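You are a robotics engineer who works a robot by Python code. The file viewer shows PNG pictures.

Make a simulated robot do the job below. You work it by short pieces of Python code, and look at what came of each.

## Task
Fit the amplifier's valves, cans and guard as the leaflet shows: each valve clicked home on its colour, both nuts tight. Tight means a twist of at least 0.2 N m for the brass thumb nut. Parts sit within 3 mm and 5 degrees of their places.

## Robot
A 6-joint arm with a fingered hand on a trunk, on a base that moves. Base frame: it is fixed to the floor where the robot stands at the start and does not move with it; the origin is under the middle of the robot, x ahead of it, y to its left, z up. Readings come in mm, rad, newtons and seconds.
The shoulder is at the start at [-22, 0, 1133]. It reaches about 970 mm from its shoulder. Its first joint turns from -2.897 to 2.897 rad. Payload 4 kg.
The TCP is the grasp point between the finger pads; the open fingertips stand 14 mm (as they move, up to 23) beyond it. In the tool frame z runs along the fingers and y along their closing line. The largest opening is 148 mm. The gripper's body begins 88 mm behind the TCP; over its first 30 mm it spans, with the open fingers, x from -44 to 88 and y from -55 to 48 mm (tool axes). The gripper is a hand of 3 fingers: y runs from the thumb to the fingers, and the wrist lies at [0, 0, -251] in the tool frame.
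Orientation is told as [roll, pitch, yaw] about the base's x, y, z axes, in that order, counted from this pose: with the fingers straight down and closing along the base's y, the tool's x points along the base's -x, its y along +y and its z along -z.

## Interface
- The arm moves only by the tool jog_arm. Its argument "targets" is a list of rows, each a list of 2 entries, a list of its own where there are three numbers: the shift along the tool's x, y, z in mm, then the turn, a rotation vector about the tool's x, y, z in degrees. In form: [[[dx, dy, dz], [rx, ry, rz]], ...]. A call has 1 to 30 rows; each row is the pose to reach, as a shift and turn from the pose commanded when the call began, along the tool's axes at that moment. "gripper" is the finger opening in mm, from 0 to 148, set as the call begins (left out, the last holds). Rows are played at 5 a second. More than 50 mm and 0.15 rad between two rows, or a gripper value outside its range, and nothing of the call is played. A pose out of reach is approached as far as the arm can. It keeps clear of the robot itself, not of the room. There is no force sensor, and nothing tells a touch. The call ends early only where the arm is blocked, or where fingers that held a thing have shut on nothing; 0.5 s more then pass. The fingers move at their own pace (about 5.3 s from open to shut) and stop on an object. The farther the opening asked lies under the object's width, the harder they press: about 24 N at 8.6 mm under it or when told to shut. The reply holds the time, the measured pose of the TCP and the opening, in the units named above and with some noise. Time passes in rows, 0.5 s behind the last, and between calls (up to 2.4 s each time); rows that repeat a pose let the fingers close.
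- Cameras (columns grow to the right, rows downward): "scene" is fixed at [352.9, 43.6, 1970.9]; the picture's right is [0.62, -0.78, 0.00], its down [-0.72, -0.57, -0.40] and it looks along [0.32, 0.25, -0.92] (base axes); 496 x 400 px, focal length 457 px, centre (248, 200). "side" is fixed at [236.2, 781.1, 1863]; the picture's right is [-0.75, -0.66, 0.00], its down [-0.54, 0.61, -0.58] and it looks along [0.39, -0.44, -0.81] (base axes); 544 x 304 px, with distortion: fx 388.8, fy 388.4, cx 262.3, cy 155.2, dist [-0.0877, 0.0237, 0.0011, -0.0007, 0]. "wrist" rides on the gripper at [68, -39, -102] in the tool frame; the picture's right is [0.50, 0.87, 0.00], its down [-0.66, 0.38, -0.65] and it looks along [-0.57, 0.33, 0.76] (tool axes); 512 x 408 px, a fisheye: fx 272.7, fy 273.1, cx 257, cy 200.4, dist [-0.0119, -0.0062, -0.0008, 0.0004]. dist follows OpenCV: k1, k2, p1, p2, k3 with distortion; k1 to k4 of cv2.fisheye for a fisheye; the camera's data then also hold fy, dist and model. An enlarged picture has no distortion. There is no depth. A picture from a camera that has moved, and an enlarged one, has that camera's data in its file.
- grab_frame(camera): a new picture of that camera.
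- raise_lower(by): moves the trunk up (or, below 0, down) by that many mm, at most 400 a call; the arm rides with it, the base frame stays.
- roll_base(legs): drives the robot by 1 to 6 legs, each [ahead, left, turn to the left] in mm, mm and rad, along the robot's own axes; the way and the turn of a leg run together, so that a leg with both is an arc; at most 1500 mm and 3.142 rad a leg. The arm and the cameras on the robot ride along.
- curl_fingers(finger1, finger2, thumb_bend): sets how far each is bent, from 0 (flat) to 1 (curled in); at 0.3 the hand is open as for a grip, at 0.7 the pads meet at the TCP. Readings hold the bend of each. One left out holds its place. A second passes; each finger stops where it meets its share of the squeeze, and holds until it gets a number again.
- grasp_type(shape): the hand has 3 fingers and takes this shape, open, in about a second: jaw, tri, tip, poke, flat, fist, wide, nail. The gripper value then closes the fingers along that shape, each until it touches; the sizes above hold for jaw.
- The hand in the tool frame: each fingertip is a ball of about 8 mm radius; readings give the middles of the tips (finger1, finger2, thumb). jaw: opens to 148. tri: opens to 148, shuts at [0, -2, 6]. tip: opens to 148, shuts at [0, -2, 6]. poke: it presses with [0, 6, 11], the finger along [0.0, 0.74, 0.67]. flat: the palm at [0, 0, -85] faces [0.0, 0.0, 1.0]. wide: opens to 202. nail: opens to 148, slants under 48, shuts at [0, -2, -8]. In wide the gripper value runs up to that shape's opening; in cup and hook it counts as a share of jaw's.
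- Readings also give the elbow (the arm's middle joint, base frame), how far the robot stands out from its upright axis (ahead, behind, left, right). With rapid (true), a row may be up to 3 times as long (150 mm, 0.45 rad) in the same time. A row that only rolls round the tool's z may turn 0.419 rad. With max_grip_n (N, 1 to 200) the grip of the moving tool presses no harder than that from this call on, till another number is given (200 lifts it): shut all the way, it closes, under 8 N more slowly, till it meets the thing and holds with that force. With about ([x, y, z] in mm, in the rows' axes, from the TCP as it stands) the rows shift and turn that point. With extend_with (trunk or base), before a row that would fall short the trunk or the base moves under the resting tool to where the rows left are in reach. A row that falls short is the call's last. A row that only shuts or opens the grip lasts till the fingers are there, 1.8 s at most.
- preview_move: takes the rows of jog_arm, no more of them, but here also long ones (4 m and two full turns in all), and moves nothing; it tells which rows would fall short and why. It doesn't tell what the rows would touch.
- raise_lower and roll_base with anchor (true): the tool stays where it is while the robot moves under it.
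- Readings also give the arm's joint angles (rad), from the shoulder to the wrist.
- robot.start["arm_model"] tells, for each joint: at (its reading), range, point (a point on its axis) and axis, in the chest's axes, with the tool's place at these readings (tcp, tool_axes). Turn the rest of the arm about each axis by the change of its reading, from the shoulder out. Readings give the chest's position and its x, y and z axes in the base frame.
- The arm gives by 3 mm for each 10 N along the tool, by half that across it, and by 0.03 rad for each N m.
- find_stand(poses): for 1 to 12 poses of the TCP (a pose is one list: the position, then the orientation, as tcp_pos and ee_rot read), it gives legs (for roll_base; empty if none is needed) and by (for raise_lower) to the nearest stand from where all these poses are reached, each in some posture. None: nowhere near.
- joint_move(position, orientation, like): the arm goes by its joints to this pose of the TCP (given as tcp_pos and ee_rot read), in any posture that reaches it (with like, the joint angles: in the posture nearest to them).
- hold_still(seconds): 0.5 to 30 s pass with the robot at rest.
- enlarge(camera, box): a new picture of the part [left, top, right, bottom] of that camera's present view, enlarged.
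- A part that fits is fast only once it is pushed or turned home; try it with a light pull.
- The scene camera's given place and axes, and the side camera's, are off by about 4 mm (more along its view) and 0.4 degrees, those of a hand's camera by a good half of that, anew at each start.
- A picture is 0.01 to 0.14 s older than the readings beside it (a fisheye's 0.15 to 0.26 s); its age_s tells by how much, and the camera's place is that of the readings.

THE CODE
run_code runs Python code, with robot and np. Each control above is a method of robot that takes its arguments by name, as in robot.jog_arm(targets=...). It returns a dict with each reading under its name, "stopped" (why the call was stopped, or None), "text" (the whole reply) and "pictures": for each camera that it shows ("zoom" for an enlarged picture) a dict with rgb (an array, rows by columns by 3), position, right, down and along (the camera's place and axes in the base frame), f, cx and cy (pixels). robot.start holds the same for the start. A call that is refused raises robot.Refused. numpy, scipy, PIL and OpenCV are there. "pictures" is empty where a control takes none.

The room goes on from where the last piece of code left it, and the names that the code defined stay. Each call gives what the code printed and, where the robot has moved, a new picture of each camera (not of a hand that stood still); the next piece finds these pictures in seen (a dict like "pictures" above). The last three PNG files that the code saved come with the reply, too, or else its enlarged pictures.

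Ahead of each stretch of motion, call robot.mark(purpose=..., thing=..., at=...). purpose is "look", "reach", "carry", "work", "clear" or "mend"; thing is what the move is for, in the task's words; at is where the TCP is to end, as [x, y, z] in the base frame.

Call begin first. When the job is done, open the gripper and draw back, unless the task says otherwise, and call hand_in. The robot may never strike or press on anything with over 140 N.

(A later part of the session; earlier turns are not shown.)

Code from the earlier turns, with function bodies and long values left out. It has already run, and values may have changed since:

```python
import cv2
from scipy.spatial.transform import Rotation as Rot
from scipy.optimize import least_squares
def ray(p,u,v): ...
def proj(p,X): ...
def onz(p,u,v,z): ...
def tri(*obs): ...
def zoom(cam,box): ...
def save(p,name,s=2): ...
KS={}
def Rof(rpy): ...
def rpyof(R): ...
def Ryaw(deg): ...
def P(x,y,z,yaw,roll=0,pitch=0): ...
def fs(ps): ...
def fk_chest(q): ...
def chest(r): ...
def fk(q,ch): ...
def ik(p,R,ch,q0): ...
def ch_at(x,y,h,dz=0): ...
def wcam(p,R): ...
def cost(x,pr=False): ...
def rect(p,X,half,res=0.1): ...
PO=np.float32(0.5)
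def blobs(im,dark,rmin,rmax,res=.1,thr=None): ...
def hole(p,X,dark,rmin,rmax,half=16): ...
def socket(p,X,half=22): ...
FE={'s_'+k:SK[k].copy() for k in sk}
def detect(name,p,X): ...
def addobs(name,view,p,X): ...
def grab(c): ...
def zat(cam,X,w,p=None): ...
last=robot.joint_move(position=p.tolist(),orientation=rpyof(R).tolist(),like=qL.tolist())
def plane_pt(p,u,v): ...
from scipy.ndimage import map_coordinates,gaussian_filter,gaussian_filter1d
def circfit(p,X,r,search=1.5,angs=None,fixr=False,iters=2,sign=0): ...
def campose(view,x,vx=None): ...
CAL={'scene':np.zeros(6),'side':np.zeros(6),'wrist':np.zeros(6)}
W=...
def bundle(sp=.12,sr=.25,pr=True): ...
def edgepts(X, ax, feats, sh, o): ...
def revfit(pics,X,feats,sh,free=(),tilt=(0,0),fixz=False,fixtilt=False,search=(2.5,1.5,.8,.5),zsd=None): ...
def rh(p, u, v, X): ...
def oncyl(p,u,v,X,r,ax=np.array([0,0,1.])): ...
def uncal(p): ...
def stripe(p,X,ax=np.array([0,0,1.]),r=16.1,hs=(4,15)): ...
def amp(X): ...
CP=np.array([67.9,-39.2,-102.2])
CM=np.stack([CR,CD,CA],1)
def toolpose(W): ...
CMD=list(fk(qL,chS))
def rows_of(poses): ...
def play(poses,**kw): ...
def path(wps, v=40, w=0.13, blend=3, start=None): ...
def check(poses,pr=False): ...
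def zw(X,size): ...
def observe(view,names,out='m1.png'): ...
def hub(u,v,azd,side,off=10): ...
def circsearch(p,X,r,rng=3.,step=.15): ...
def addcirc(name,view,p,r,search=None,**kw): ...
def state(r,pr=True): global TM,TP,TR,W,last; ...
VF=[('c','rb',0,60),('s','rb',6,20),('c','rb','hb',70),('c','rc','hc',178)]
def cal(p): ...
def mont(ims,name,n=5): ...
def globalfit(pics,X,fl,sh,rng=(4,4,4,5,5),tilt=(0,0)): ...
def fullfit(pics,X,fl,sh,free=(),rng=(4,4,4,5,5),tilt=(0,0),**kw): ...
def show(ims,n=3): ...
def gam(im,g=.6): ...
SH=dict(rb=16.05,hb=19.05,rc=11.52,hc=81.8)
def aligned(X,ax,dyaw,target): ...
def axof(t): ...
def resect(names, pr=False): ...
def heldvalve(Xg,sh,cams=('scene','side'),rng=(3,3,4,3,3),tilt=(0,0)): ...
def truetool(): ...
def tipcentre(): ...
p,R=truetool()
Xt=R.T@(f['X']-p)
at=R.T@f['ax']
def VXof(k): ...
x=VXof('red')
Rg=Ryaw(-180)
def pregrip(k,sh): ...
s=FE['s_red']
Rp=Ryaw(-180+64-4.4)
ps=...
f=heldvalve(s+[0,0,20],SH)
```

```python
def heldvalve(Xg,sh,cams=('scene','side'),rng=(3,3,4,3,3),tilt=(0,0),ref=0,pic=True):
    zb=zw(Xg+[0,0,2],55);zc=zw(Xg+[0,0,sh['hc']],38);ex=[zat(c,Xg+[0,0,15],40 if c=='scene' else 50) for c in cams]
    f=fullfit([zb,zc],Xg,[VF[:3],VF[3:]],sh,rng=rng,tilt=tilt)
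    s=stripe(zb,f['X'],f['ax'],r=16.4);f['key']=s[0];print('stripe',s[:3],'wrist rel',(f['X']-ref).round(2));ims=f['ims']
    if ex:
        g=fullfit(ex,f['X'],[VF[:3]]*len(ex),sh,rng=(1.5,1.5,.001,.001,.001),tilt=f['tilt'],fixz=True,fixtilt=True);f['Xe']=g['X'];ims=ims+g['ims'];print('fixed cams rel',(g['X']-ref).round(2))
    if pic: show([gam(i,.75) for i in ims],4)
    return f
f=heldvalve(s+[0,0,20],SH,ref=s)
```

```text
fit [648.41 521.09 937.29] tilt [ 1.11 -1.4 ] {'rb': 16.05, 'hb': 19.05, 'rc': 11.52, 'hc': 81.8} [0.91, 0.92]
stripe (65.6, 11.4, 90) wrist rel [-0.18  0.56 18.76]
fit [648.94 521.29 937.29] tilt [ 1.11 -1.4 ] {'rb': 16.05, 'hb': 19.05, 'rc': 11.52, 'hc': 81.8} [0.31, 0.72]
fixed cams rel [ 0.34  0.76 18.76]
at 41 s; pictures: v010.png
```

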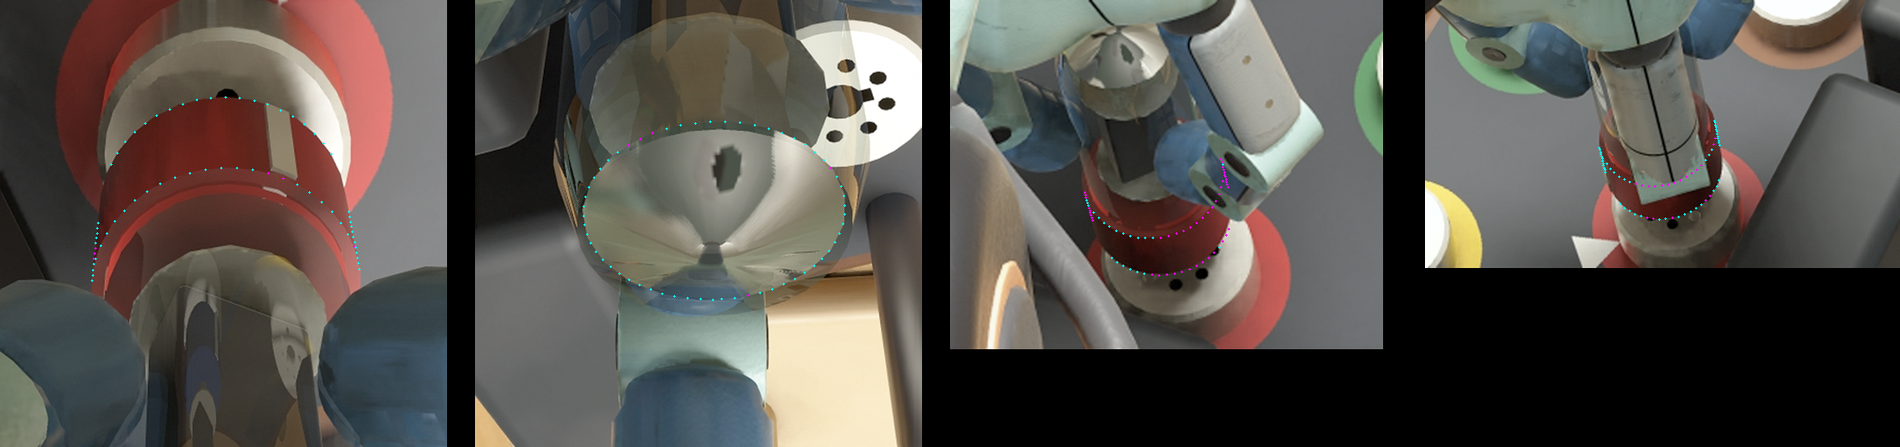

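```python
def press(k,X,ax,dyaw,over=7.5):
    s=FE['s_'+k];p1,R1=aligned(X,ax,dyaw,s+[0,0,15.5]);pn=p1-[0,0,14.2]
    robot.mark(purpose='work',thing=k+' valve',at=pn.round().tolist())
    play(path([(p1,R1,2.5),(pn-[0,0,over],R1)],v=4,blend=1));return pn
pn=press('red',s+[0,.7,19.1],axof((1.1,-1.3)),-1.9)
resect(['s_brown','s_yellow','s_green'])
f=heldvalve(s+[0,0,4],SH,ref=s,rng=(2,2,6,3,3))
```

```text
t 42.5 cmd [647.49 521.19 970.72] [   1.61   -0.56 -122.31] | off cam [0.3 1.7 6.5] [ 0.01 -0.11 -0.04] read [0.5 1.  4.4] [ 0.09 -0.06 -0.02] 
   w 25.2 [[17.4, 10.1, 5.1], [-17.7, 10.1, 3.4], [0.2, -17.1, 5.4]] q [-0.724, 0.504, 0.0, 1.677, -0.148, 0.871, 1.388] stop None
resect [('s_brown', 0.06), ('s_yellow', 0.03), ('s_green', 0.02)] [-0.03 -0.82  1.81  1.09 -0.42  0.31]
fit [648.51 520.32 919.4 ] tilt [ 0.08 -0.14] {'rb': 16.05, 'hb': 19.05, 'rc': 11.52, 'hc': 81.8} [0.73, 0.97]
stripe (19.1, 9.2, 90) wrist rel [-0.08 -0.21  0.87]
fit [648.67 520.78 919.4 ] tilt [ 0.08 -0.14] {'rb': 16.05, 'hb': 19.05, 'rc': 11.52, 'hc': 81.8} [0.73, 0.51]
fixed cams rel [0.08 0.25 0.88]
at 43 s; pictures: scene, wrist, side, v011.png
```

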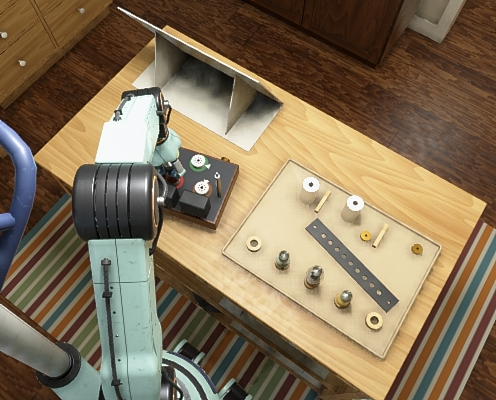

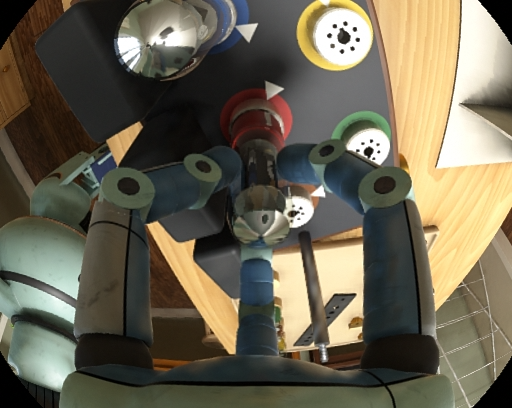

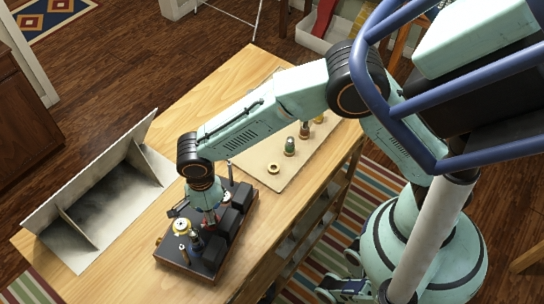

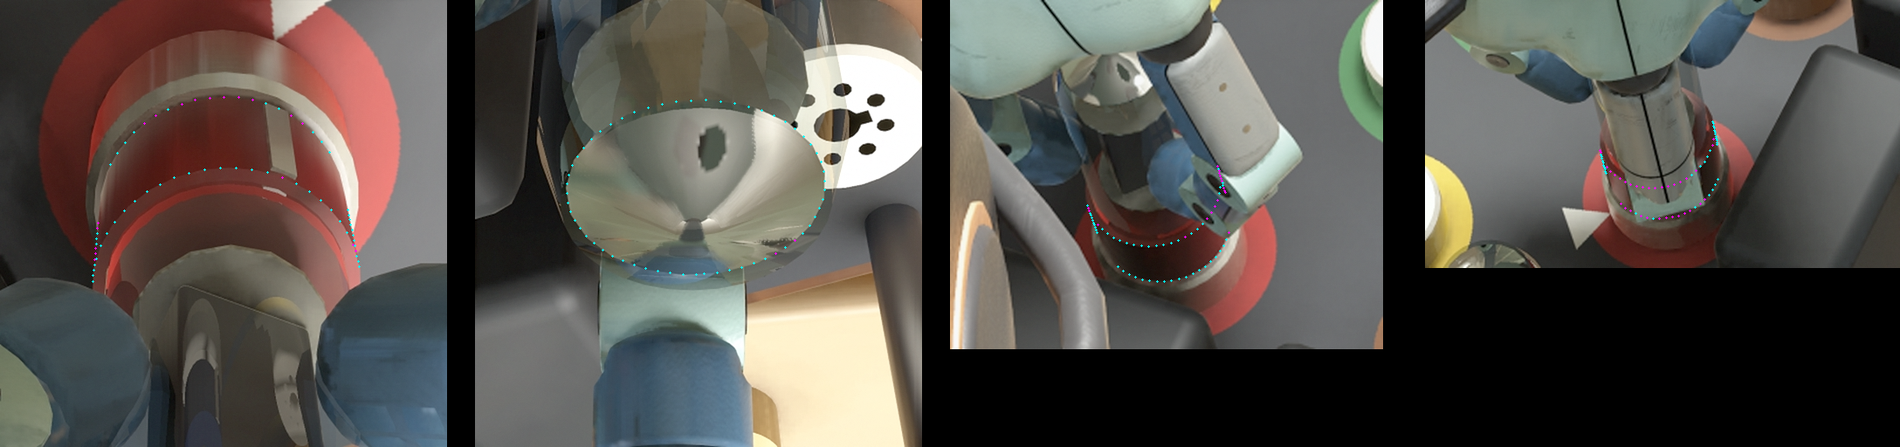

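```python
play(path([(pn+[0,0,1.4],None)],v=5,blend=1))
resect(['s_brown','s_yellow','s_green'])
f=heldvalve(s+[0,0,1],SH,ref=s,rng=(1,1,3,2,2),pic=False);print('true-cmd',truetool()[0]-CMD[0])
```

```text
t 43.3 cmd [647.49 521.19 979.62] [   1.61   -0.56 -122.31] | off cam [-0.8  0.4 -1.9] [-0.19  0.16 -0.15] read [ 0.3  1.6 -3.6] [-0.15  0.1  -0.02] 
   w 24.7 [[17.4, 10.1, 5.1], [-18.0, 10.3, 5.1], [0.2, -17.1, 5.4]] q [-0.726, 0.503, 0.0, 1.674, -0.148, 0.881, 1.388] stop None
resect [('s_brown', 0.07), ('s_yellow', 0.01), ('s_green', 0.04)] [ 0.79 -1.72  0.68  1.55  0.74  0.12]
fit [648.52 520.35 919.43] tilt [ 0.12 -0.09] {'rb': 16.05, 'hb': 19.05, 'rc': 11.52, 'hc': 81.8} [0.76, 0.95]
stripe (18.7, 9.6, 90) wrist rel [-0.07 -0.18  0.9 ]
fit [648.8  520.76 919.43] tilt [ 0.12 -0.09] {'rb': 16.05, 'hb': 19.05, 'rc': 11.52, 'hc': 81.8} [0.73, 0.33]
fixed cams rel [0.21 0.23 0.9 ]
true-cmd [ 0.201  1.317 -3.701]
at 43 s; pictures: scene, wrist, side, 249_zoom.png, 250_zoom.png, 251_zoom.png
```

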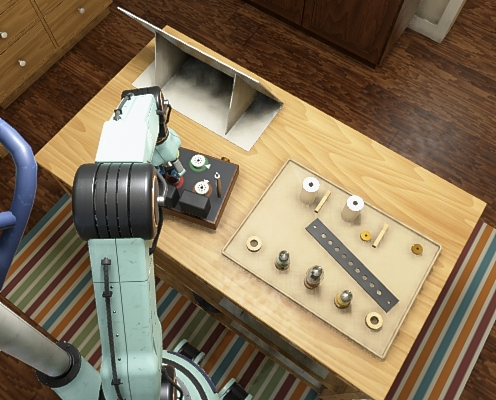

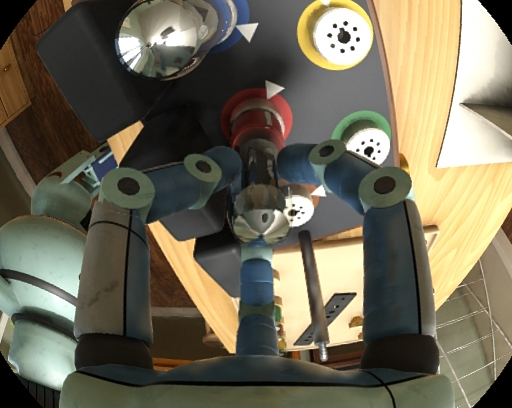

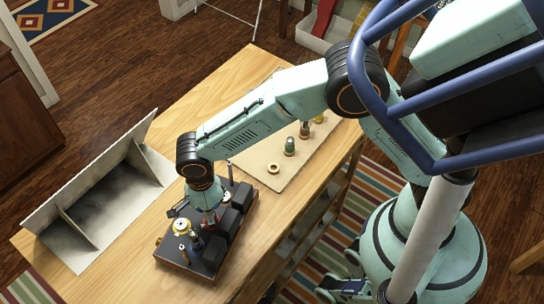

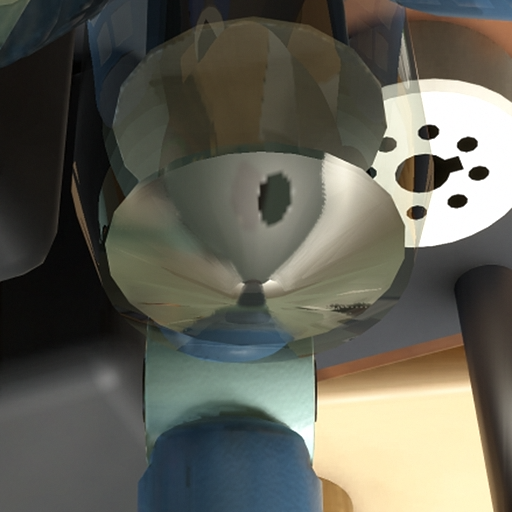

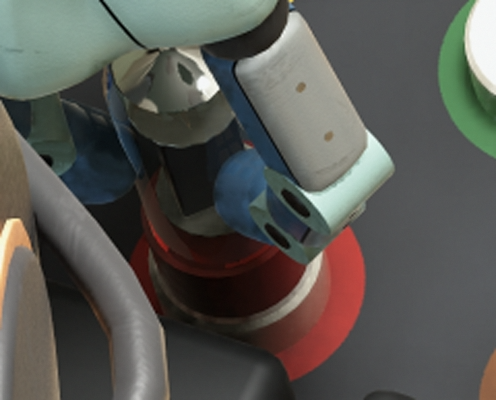

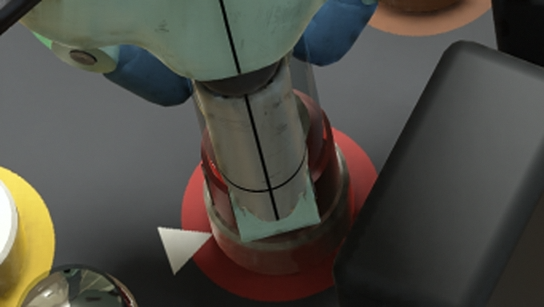

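```python
def stripe(p,X,ax=np.array([0,0,1.]),r=16.4,hs=(4,15),_s=stripe):
    p=cal(p);d=p['position']-X;a0=np.degrees(np.arctan2(d[1],d[0]));A=a0+np.arange(-88,88,.2);a=np.radians(A)
    e1=np.array([1.,0,0]);e1-=ax*(e1@ax);e1/=np.linalg.norm(e1);e2=np.cross(ax,e1);h=np.linspace(24,-2,130)
    pts=X+ax*h[:,None,None]+r*(np.cos(a)[None,:,None]*e1+np.sin(a)[None,:,None]*e2)
    uv=proj(p,pts.reshape(-1,3)).reshape(len(h),len(a),2).astype(np.float32)-PO
    im=cv2.remap(p['rgb'],uv[...,0],uv[...,1],cv2.INTER_CUBIC)
    pr=np.sqrt(im[(h>hs[0])&(h<hs[1])].astype(float)).mean(0);g=np.linalg.norm(gaussian_filter1d(pr,2,axis=0,order=1),axis=1)
    best=max(((np.sqrt(g[l]*g[l+w]),l,l+w) for w in range(53,60) for l in range(len(g)-60) if abs((A[l]+5.6-EXPK[0]+180)%360-180)<14))
    _,l,rr=best;im=im.copy();im[:,l]=im[:,rr]=(0,255,255)
    return round(float((A[l]+A[rr])/2),1),round(float(A[rr]-A[l]),1),round(float(a0)),im
EXPK=[4.5]
robot.mark(purpose='clear',thing='red valve',at=[648,521,1060])
play([(CMD[0]-[0,0,3],CMD[1])]*2,gripper=48)
x=VXof('brown');Rg=Ryaw(-198)
ps=path([([*CMD[0][:2],1030],None,25),([*CMD[0][:2],1078],None),([*x[:2],1078],Rg),([*x[:2],995],None),([*x[:2],943],None,25)],v=46)
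check(ps)
robot.mark(purpose='reach',thing='brown valve',at=[*x[:2].round().tolist(),943])
play(ps,gripper=60)
SHB=dict(SH,hc=85.85)
d=pregrip('brown',SHB)
```

```text
t 44.2 cmd [647.49 521.19 976.62] [   1.61   -0.56 -122.31] | off cam [-0.1 -1.8  1.1] [-0.25 -0.03 -0.01] read [ 0.6 -0.3  2. ] [-0.15  0.1  -0.13] 
   w 45.9 [[25.9, 14.8, 5.4], [-27.4, 14.5, 5.8], [0.0, -31.7, 6.5]] q [-0.724, 0.501, 0.0, 1.677, -0.15, 0.878, 1.386] stop None
21 rows; joint margins [2.13 1.55 0.51 2.72 0.94 1.37]
every row is in reach
fingertips at the last pose, as now bent (base frame): [[686.0, 66.0, 937.0], [635.0, 82.0, 937.0], [675.0, 117.0, 937.0]]
t 48.8 cmd [665.74  87.83 943.  ] [  0.   0. 162.] | off cam [-1.  -0.8 -1.6] [ 0.16 -0.16  0.28] read [-0.9 -0.8 -2.1] [ 0.13 -0.16  0.26] 
   w 59.9 [[32.7, 18.3, 6.5], [-32.6, 18.7, 6.1], [0.6, -38.0, 5.2]] q [0.23, 0.344, 0.0, 2.056, 0.054, 0.618, 1.613] stop None
fit [664.64  87.74 875.11] tilt [-0.09 -0.  ] {'rb': 16.05, 'hb': 19.05, 'rc': 11.52, 'hc': 85.85} [0.73, 0.9]
valve - hand [-0.225  0.73  -6.   ] stripe (4.7, 11.2, 12)
at 49 s; pictures: scene, wrist, side, v012.png
```

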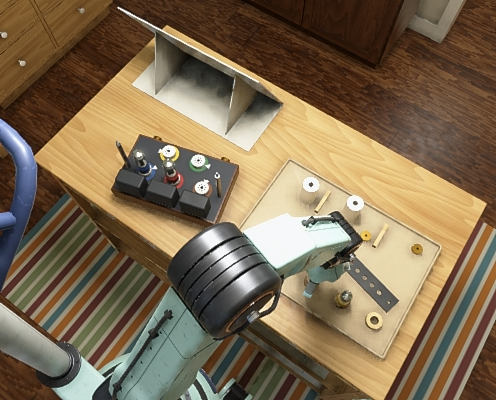

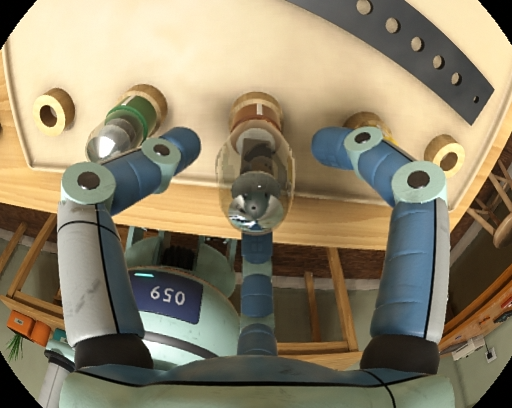

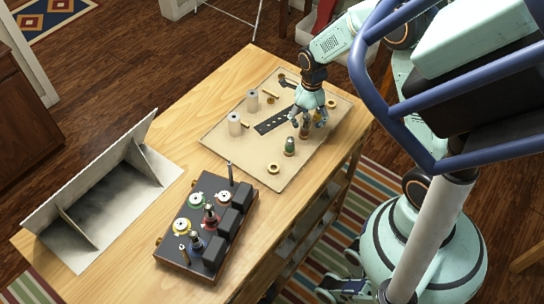

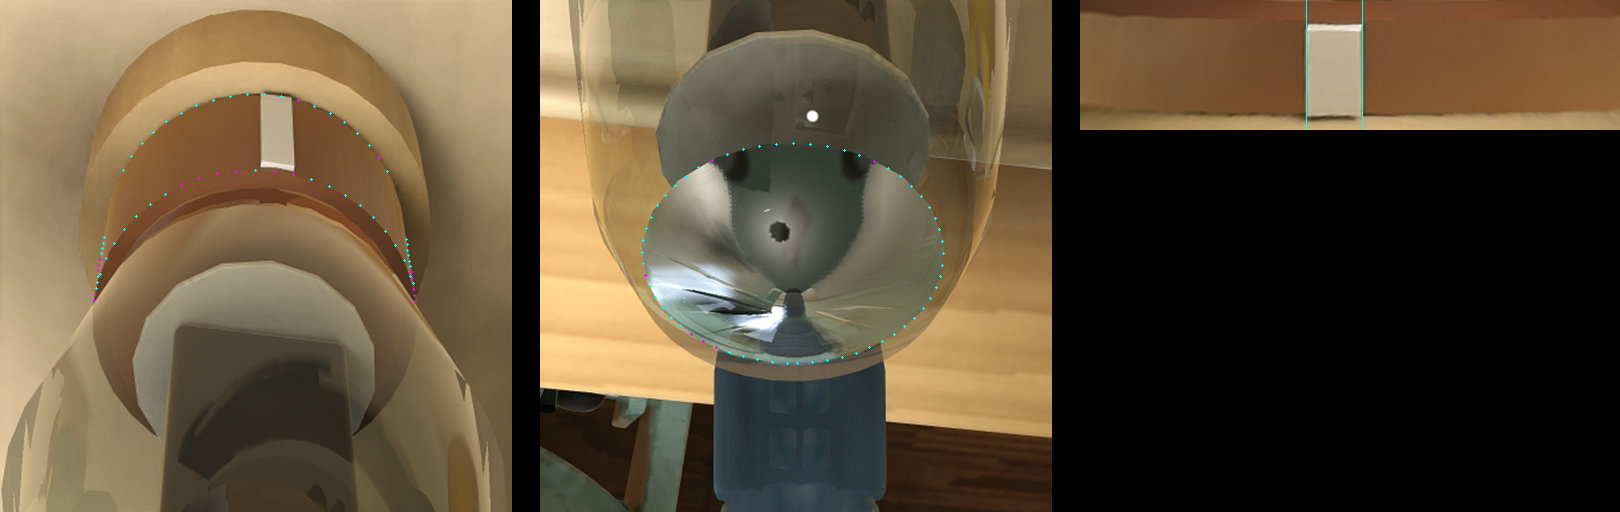

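```python
SHS=dict(SH,hc=51.85)
play([(CMD[0]+[-.2,.5,0],CMD[1])]*2,gripper=0)
f=heldvalve(VXof('brown')+[0,0,1],SHB,cams=(),ref=VXof('brown'),rng=(3,3,5,5,5))
assert 28<last['width']<42 and np.hypot(*f['tilt'])<4
s=FE['s_brown'];Rp=Ryaw(-198+19-5.2);hg=TP[2]-f['X'][2];print(hg)
ps=path([([*CMD[0][:2],966],None,15),([*CMD[0][:2],1075],None),([s[0],s[1]-110,1128],Rp),([s[0],s[1],1128],Rp),([s[0],s[1],s[2]+20+hg],None,30)],v=46,blend=3)
check(ps)
print('post clearance',min(np.linalg.norm(p[:2]-FE['postR'][:2]) for p,R in ps if p[2]-hg-15<1035))
robot.mark(purpose='carry',thing='brown valve',at=[675,445,985])
play(ps)
resect(['s_yellow','s_green','cap_red','postR']);EXPK[0]=19
f=heldvalve(s+[0,0,20],SHB,ref=s,rng=(4,4,4,5,5))
```

```text
t 50.6 cmd [665.54  88.33 943.  ] [  0.   0. 162.] | off cam [ 1.2 -1.2 -1.2] [ 0.12 -0.34  0.29] read [ 0.1 -0.8 -1. ] [ 0.09 -0.27  0.26] 
   w 35.7 [[21.6, 12.3, 5.6], [-20.7, 12.0, 5.1], [-0.2, -24.2, 4.1]] q [0.23, 0.342, 0.0, 2.056, 0.054, 0.62, 1.613] stop None
fit [666.62  87.66 876.27] tilt [ 0.35 -0.55] {'rb': 16.05, 'hb': 19.05, 'rc': 11.52, 'hc': 85.85} [0.69, 0.88]
stripe (6.4, 11.2, 12) wrist rel [ 0.89 -0.17  0.44]
65.54613911095987
19 rows; joint margins [2.29 1.54 0.51 2.78 0.84 0.74]
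every row is in reach
fingertips at the last pose, as now bent (base frame): [[696.0, 431.0, 999.0], [654.0, 434.0, 999.0], [676.0, 469.0, 999.0]]
post clearance 42.30390777528069
t 54.8 cmd [ 674.67  444.86 1004.06] [  0.    0.  175.8] | off cam [-0.2 -0.1  1.2] [-0.3  -0.04  0.08] read [-1.3 -0.3  0. ] [-0.17  0.01  0.21] 
   w 34.5 [[21.6, 12.7, 5.0], [-19.2, 11.2, 5.9], [-0.4, -24.5, 5.7]] q [-0.564, 0.4, 0.0, 1.747, -0.091, 0.894, 2.262] stop None
resect [('s_yellow', 0.02), ('s_green', 0.03), ('postR', 0.04)] [ 0.01 -0.91  1.5  -0.34  0.33 -0.86]
fit [674.41 443.92 937.67] tilt [-0.24  0.79] {'rb': 16.05, 'hb': 19.05, 'rc': 11.52, 'hc': 85.85} [0.84, 0.78]
stripe (19.0, 11.0, 27) wrist rel [-0.27 -0.94 19.16]
fit [674.73 444.13 937.67] tilt [-0.24  0.79] {'rb': 16.05, 'hb': 19.05, 'rc': 11.52, 'hc': 85.85} [0.75, 0.84]
fixed cams rel [ 0.06 -0.73 19.16]
at 55 s; pictures: scene, wrist, side, v013.png, v014.png
```

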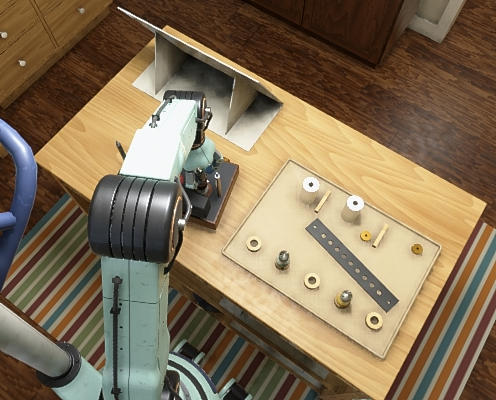

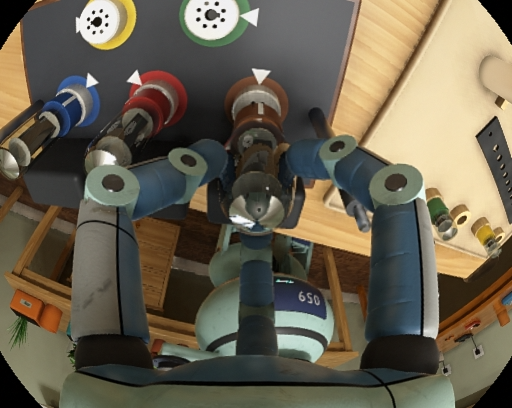

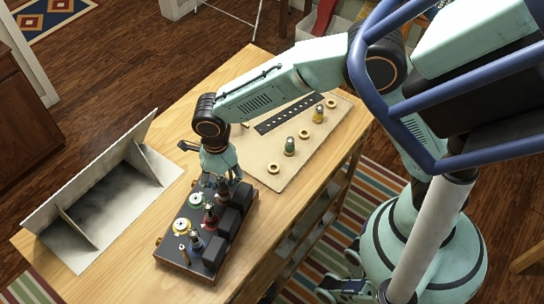

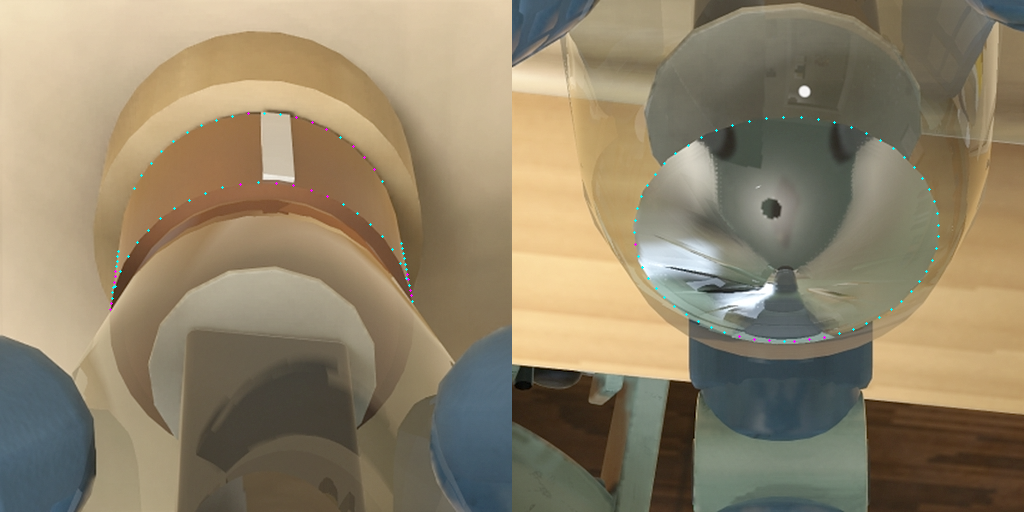

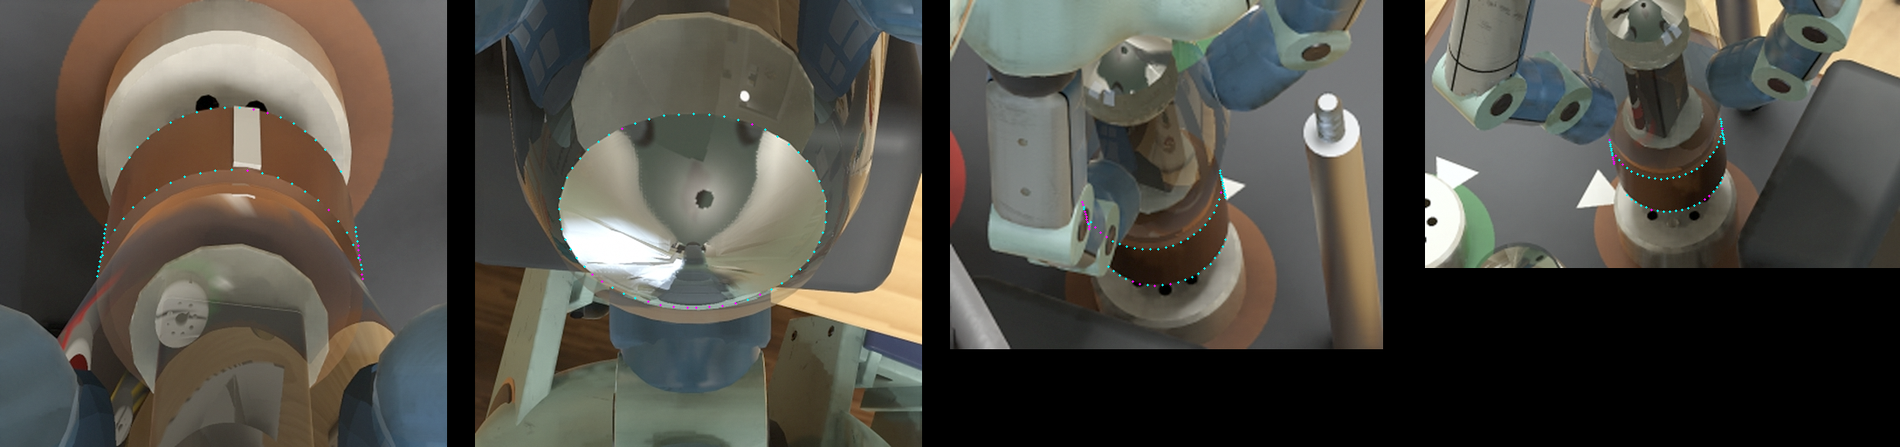

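```python
pn=press('brown',(f['X']+f['Xe'])/2,f['ax'],0)
resect(['s_yellow','s_green','cap_red','postR'])
f=heldvalve(s+[0,0,4],SHB,ref=s,rng=(2,2,6,3,3));print('true-cmd',truetool()[0]-CMD[0])
if (f['X']-s)[2]<1.6:
    play(path([(pn+[0,0,1.0],None)],v=5,blend=1))
    resect(['s_yellow','s_green','cap_red','postR'])
    f=heldvalve(s+[0,0,1],SHB,ref=s,rng=(1,1,3,2,2));print('true-cmd',truetool()[0]-CMD[0])
```

```text
t 56.7 cmd [675.06 444.78 978.7 ] [ -0.77  -0.3  175.8 ] | off cam [-0.5 -0.2  7.1] [ 0.06 -0.32  0.13] read [-1.  -0.2  6.1] [-0.1  -0.24  0.04] 
   w 35.1 [[21.6, 12.7, 5.0], [-20.3, 12.0, 4.8], [0.9, -24.0, 5.2]] q [-0.552, 0.424, 0.0, 1.77, -0.072, 0.834, 2.243] stop None
resect [('s_yellow', 0.06), ('s_green', 0.05)] [-0.04 -0.85  1.18 -0.08  0.5   0.56]
fit [674.49 444.66 919.47] tilt [-0.02  0.03] {'rb': 16.05, 'hb': 19.05, 'rc': 11.52, 'hc': 85.85} [0.85, 0.86]
stripe (19.4, 11.2, 25) wrist rel [-0.18 -0.19  0.96]
fit [674.85 445.08 919.47] tilt [-0.02  0.03] {'rb': 16.05, 'hb': 19.05, 'rc': 11.52, 'hc': 85.85} [0.7, 0.57]
fixed cams rel [0.18 0.22 0.96]
true-cmd [-0.64  -0.307  5.67 ]
t 57.5 cmd [675.06 444.78 987.2 ] [ -0.77  -0.3  175.8 ] | off cam [-0.5 -0.5 -1.1] [-0.17 -0.1   0.1 ] read [-0.3  0.3 -1. ] [-0.2  -0.11  0.15] 
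   w 35.1 [[21.6, 12.7, 5.0], [-20.3, 12.0, 4.8], [0.9, -24.0, 5.2]] q [-0.553, 0.424, 0.0, 1.765, -0.073, 0.845, 2.244] stop None
resect [('s_yellow', 0.05), ('s_green', 0.05)] [-0.4  -0.89  0.63  0.11  0.07  0.45]
fit [674.52 444.67 919.64] tilt [0.01 0.07] {'rb': 16.05, 'hb': 19.05, 'rc': 11.52, 'hc': 85.85} [0.85, 0.81]
stripe (19.2, 11.2, 25) wrist rel [-0.16 -0.19  1.13]
fit [674.77 444.94 919.64] tilt [0.01 0.07] {'rb': 16.05, 'hb': 19.05, 'rc': 11.52, 'hc': 85.85} [0.57, 0.73]
fixed cams rel [0.1  0.08 1.13]
true-cmd [-0.466 -0.058 -2.143]
at 58 s; pictures: scene, wrist, side, v015.png, v016.png
```

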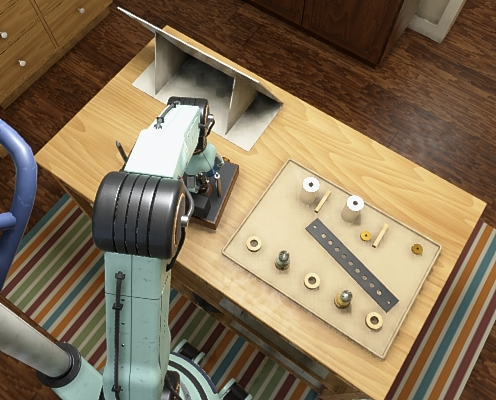

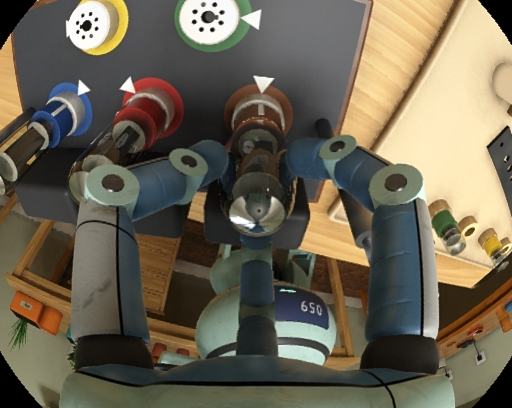

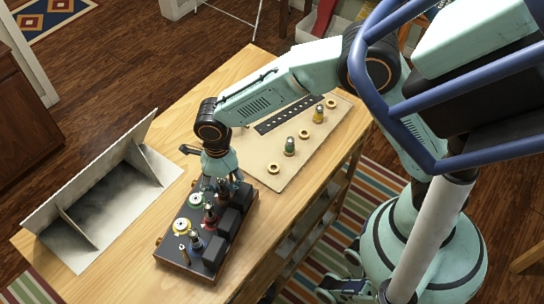

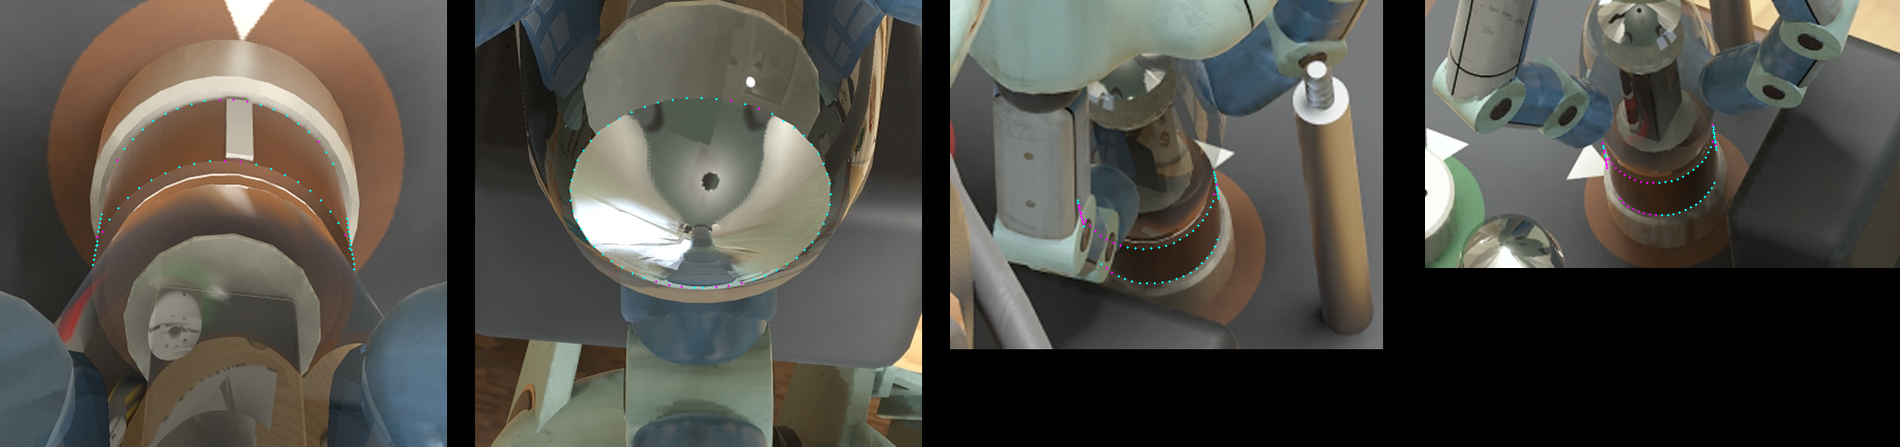

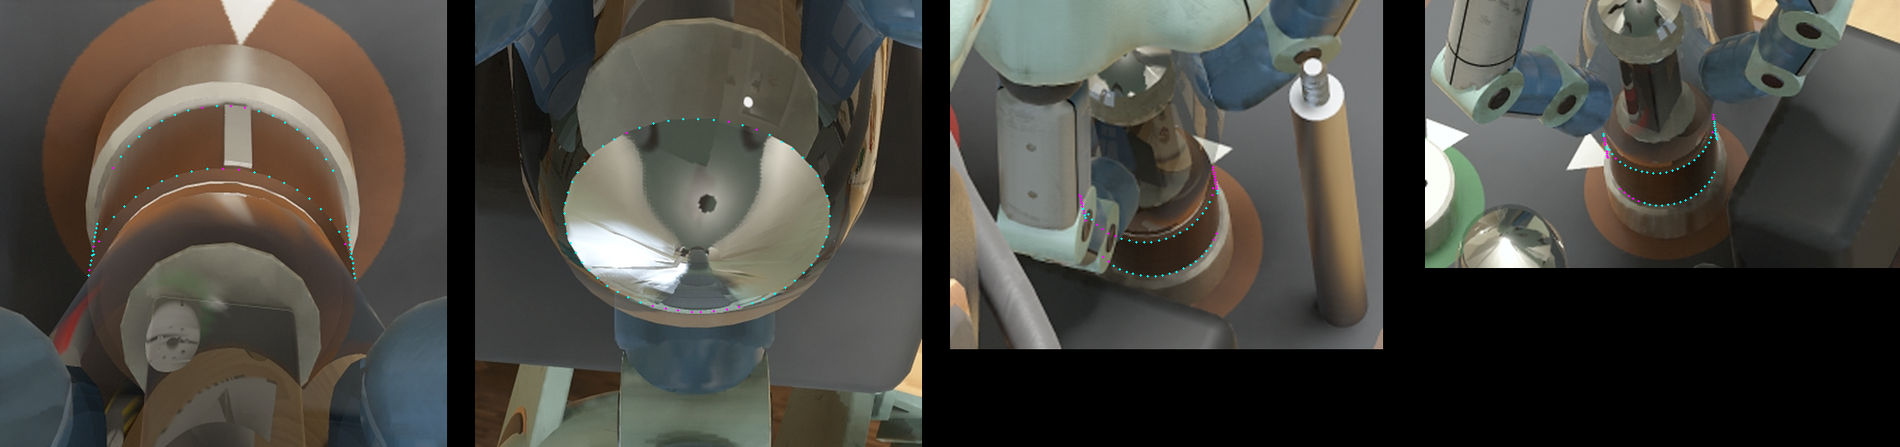

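```python
EXPK[0]=4.5
robot.mark(purpose='clear',thing='brown valve',at=[675,445,1070])
play([(CMD[0]-[0,0,1.5],CMD[1])]*2,gripper=55)
x=VXof('yellow');Rg=Ryaw(-174.5)
ps=path([([*CMD[0][:2],1035],None,25),([*CMD[0][:2],1085],None),([x[0],x[1]+60,1060],Rg),([*x[:2],1010],None),([*x[:2],965],None),([*x[:2],917],None,25)],v=46)
check(ps);print([p.round().tolist() for p,R in ps[:9]])
robot.mark(purpose='reach',thing='yellow valve',at=[*x[:2].round().tolist(),917])
play(ps)
d=pregrip('yellow',SHS)
```

```text
t 58.4 cmd [675.06 444.78 985.7 ] [ -0.77  -0.3  175.8 ] | off cam [ 0.5 -1.   2. ] [-0.02 -0.18  0.19] read [0.3 0.4 1.5] [-0.15 -0.23  0.27] 
   w 54.9 [[30.4, 16.3, 5.2], [-29.8, 17.3, 4.9], [0.3, -34.0, 5.6]] q [-0.553, 0.422, 0.0, 1.766, -0.072, 0.843, 2.243] stop None
19 rows; joint margins [2.31 1.59 0.62 2.78 0.97 0.76]
every row is in reach
fingertips at the last pose, as now bent (base frame): [[704.0, -11.0, 912.0], [644.0, -17.0, 912.0], [669.0, 38.0, 911.0]]
[[675.0, 445.0, 990.0], [675.0, 445.0, 1003.0], [675.0, 445.0, 1027.0], [675.0, 437.0, 1055.0], [675.0, 415.0, 1074.0], [675.0, 379.0, 1081.0], [674.0, 333.0, 1078.0], [674.0, 287.0, 1075.0], [674.0, 242.0, 1072.0]]
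t 62.6 cmd [672.4   3.1 917. ] [   0.     0.  -174.5] | off cam [-0.4 -0.7  1.2] [-0.2   0.17 -0.1 ] read [0.2 0.1 1.3] [-0.24  0.09 -0.14] 
   w 56.6 [[31.1, 18.1, 5.3], [-30.9, 17.5, 6.0], [0.0, -35.7, 5.2]] q [0.403, 0.459, 0.0, 1.948, 0.077, 0.623, 1.018] stop None
fit [671.99   3.36 876.65] tilt [-0.25 -0.11] {'rb': 16.05, 'hb': 19.05, 'rc': 11.52, 'hc': 51.85} [0.93, 0.73]
valve - hand [-0.154  0.876 -6.   ] stripe (4.8, 11.8, 35)
at 63 s; pictures: scene, wrist, side, v017.png
```

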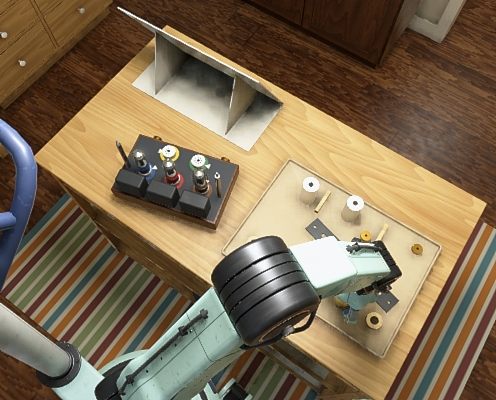

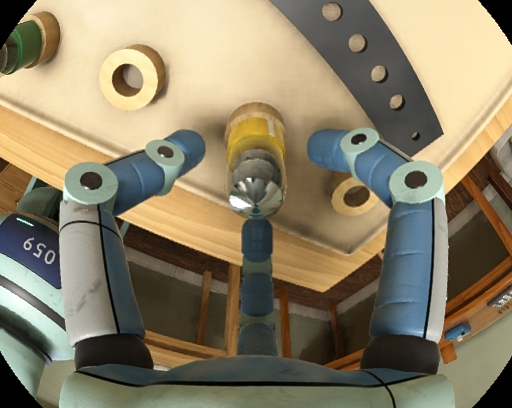

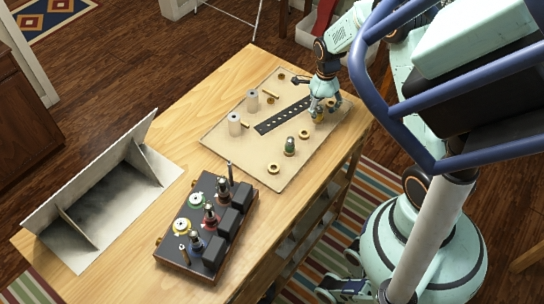

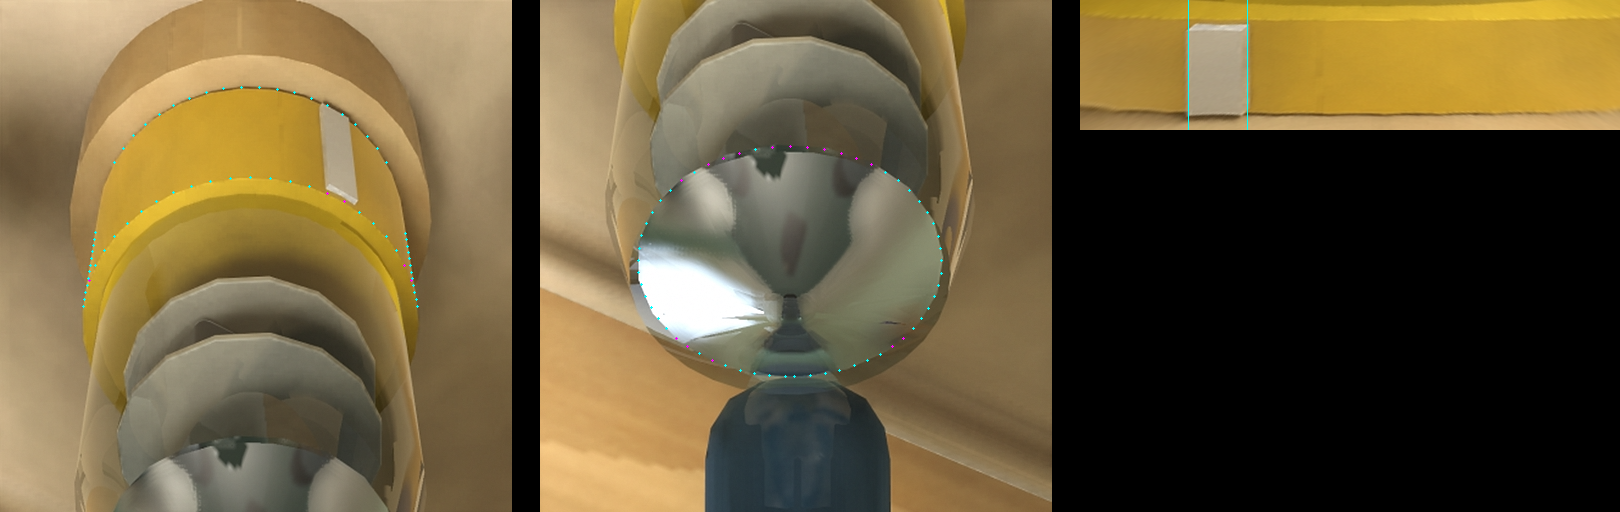

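```python
for k,h in(('red',82.8),('blue',82.8),('brown',86.85)): FE['capi_'+k]=FE['s_'+k]+[0,0,h]
play([(CMD[0]+[-.1,.6,0],CMD[1])]*2,gripper=0)
f=heldvalve(VXof('yellow')+[0,0,1],SHS,cams=(),ref=VXof('yellow'),rng=(3,3,5,5,5))
assert 20<last['width']<32 and np.hypot(*f['tilt'])<4
s=FE['s_yellow'];Rp=Ryaw(-174.5+109-5.2);hg=TP[2]-f['X'][2];print(hg)
Rm=Ryaw(-174.5+55)
ps=path([([*CMD[0][:2],940],None,15),([*CMD[0][:2],1010],None),([686,280,1102],Rm),([s[0],s[1],1102],Rp),([s[0],s[1],s[2]+20+hg],None,30)],v=46,blend=3)
check(ps)
print('post clearance',min(np.linalg.norm(p[:2]-FE['postR'][:2]) for p,R in ps if p[2]-hg-15<1035))
robot.mark(purpose='carry',thing='yellow valve',at=[701,583,960])
play(ps)
resect(['s_green','capi_red','capi_blue','capi_brown','postR','postL']);EXPK[0]=109
f=heldvalve(s+[0,0,20],SHS,ref=s,rng=(4,4,4,5,5))
```

```text
t 65.0 cmd [672.3   3.7 917. ] [   0.     0.  -174.5] | off cam [ 0.1 -0.5  1.8] [-0.26  0.06 -0.04] read [-0.   1.5  0. ] [-0.25  0.21 -0.14] 
   w 25.6 [[19.2, 11.2, 5.4], [-14.9, 9.1, 4.5], [0.1, -19.7, 5.0]] q [0.4, 0.459, 0.0, 1.95, 0.077, 0.621, 1.021] stop None
fit [673.11   2.98 878.64] tilt [0.79 0.3 ] {'rb': 16.05, 'hb': 19.05, 'rc': 11.52, 'hc': 51.85} [0.58, 0.85]
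stripe (4.5, 11.8, 36) wrist rel [ 0.7  -0.12  2.82]
40.132540314643165
25 rows; joint margins [2.12 1.37 0.62 2.77 0.74 1.99]
every row is in reach
fingertips at the last pose, as now bent (base frame): [[705.0, 605.0, 974.0], [714.0, 572.0, 974.0], [683.0, 577.0, 974.0]]
post clearance 168.62569021898508
t 70.5 cmd [701.05 583.09 978.67] [  0.    0.  -70.7] | off cam [ 0.2 -0.9  0.8] [ 0.12  0.24 -0.05] read [-1.3 -0.9  0.3] [ 0.09  0.27 -0.  ] 
   w 26.2 [[18.6, 10.1, 4.9], [-14.9, 9.1, 4.5], [0.1, -19.7, 5.0]] q [-0.73, 0.695, 0.0, 1.309, -0.091, 1.049, 0.438] stop None
resect [('s_green', 0.02), ('capi_blue', 0.03)] [ 0.07 -2.5  -0.49  0.39 -0.63  0.43]
fit [698.91 585.25 938.14] tilt [ 0.38 -0.45] {'rb': 16.05, 'hb': 19.05, 'rc': 11.52, 'hc': 51.85} [0.72, 0.83]
stripe (108.2, 11.2, 140) wrist rel [-2.15  2.16 19.61]
fit [699.02 585.97 938.15] tilt [ 0.38 -0.45] {'rb': 16.05, 'hb': 19.05, 'rc': 11.52, 'hc': 51.85} [0.57, 0.16]
fixed cams rel [-2.03  2.88 19.61]
at 70 s; pictures: scene, wrist, side, v018.png, v019.png
```

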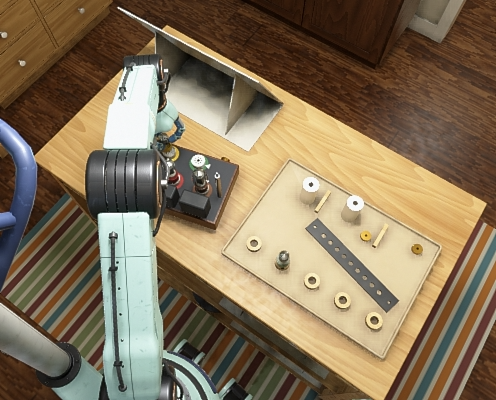

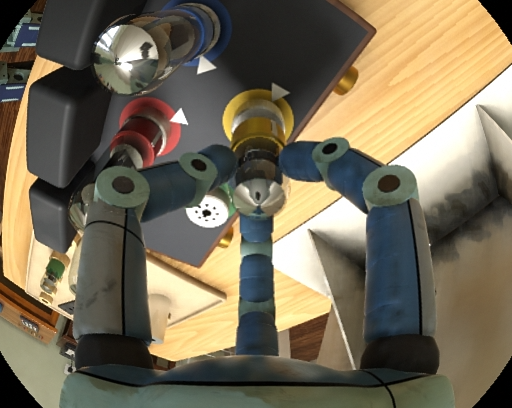

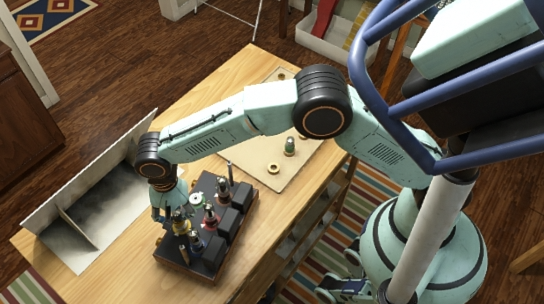

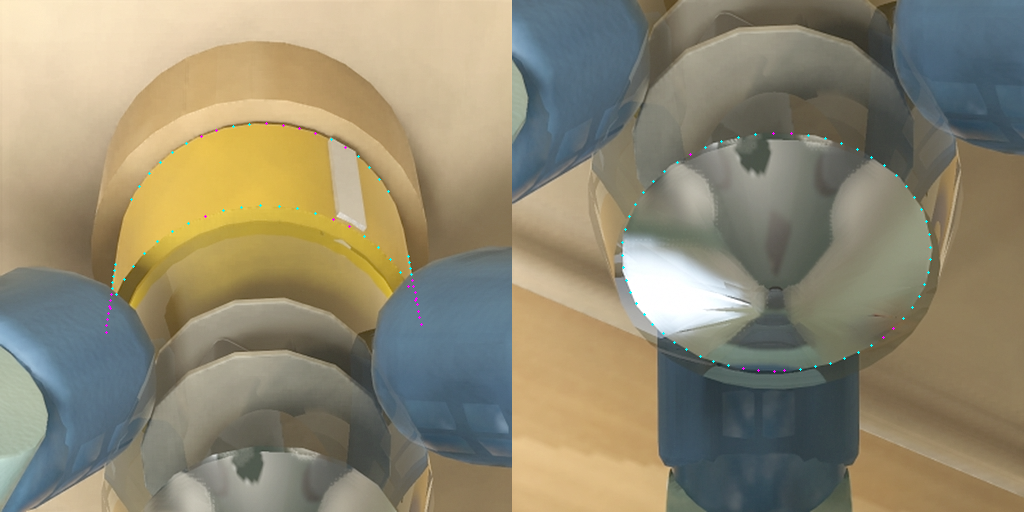

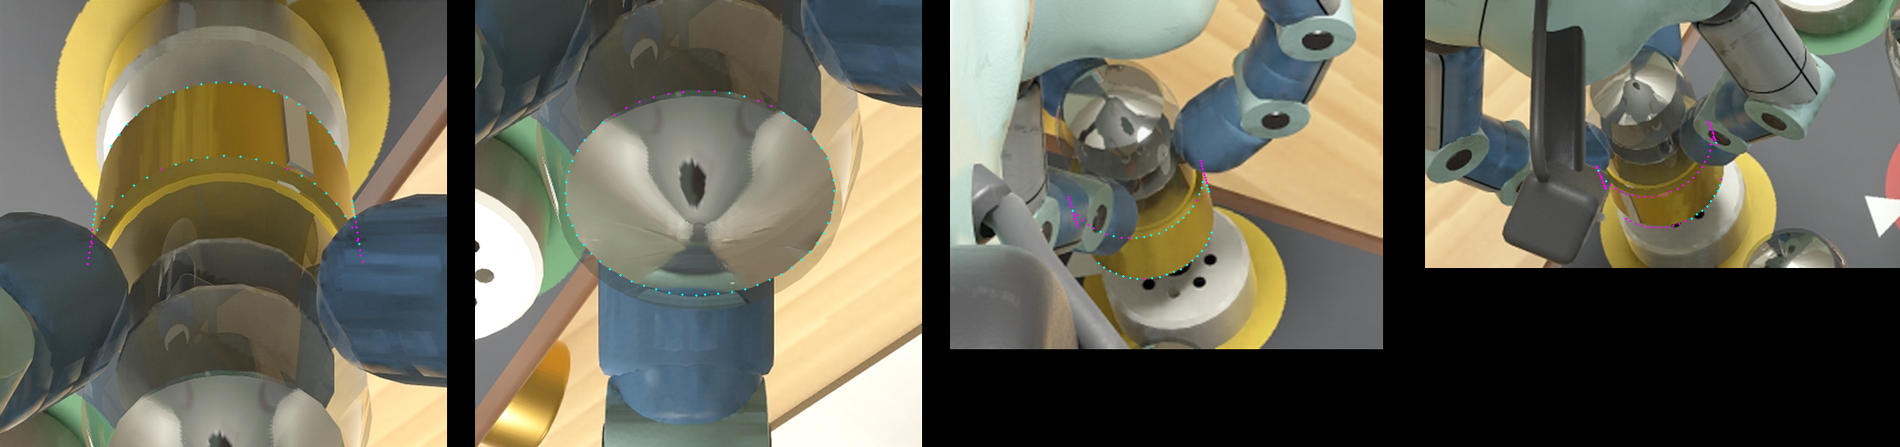

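```python
def fixedfit(X,sh,ref,tilt=(0,0),cams=('scene','side')):
    ex=[zat(c,X+[0,0,22],40 if c=='scene' else 50) for c in cams]
    g=fullfit(ex,X,[VF]*len(ex),sh,rng=(2,2,3,2,2),tilt=tilt);print('rel',(g['X']-ref).round(2));show([cv2.resize(gam(i,.75),None,fx=1.5,fy=1.5) for i in g['ims']]);g['pics']=ex;return g
g=fixedfit(f['X'],SHS,s,f['tilt']);print(stripe(g['pics'][1],g['X'],g['ax'])[:3])
SKF=[('c','r',-1,70),('c','rd',-15,80),('s','r',-13,-2)]
def sockfit(k,sh=dict(r=18,rd=25),free=()):
    s=FE['s_'+k];z=zw(s-[0,0,8],70);h=fullfit([z],s,[SKF],sh,rng=(2,2,.001,.001,.001),fixz=True,fixtilt=True,free=free);print('socket seen at',(h['X']-s).round(2));show(h['ims']);return h
print(circfit(cal(KS['green']),FE['s_green']-[0,0,15],25,2,angs=range(100,260,3))[:2],circfit(cal(KS['green']),FE['s_green']-[0,0,1],18,1)[:2])
h=sockfit('yellow')
```

```text
fit [698.69 585.68 938.71] tilt [ 0.35 -0.6 ] {'rb': 16.05, 'hb': 19.05, 'rc': 11.52, 'hc': 51.85} [0.66, 0.57]
rel [-2.37  2.59 20.17]
(108.7, 11.4, 157)
(array([728.478, 503.5  , 903.543]), (25.15, 1.0)) (array([728.283, 503.376, 917.543]), (17.98, 1.0))
fit [701.04 583.31 918.54] tilt [0. 0.] {'r': 18.0, 'rd': 25.0} [0.88]
socket seen at [-0.01  0.22  0.  ]
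at 70 s; pictures: v020.png, v021.png
```

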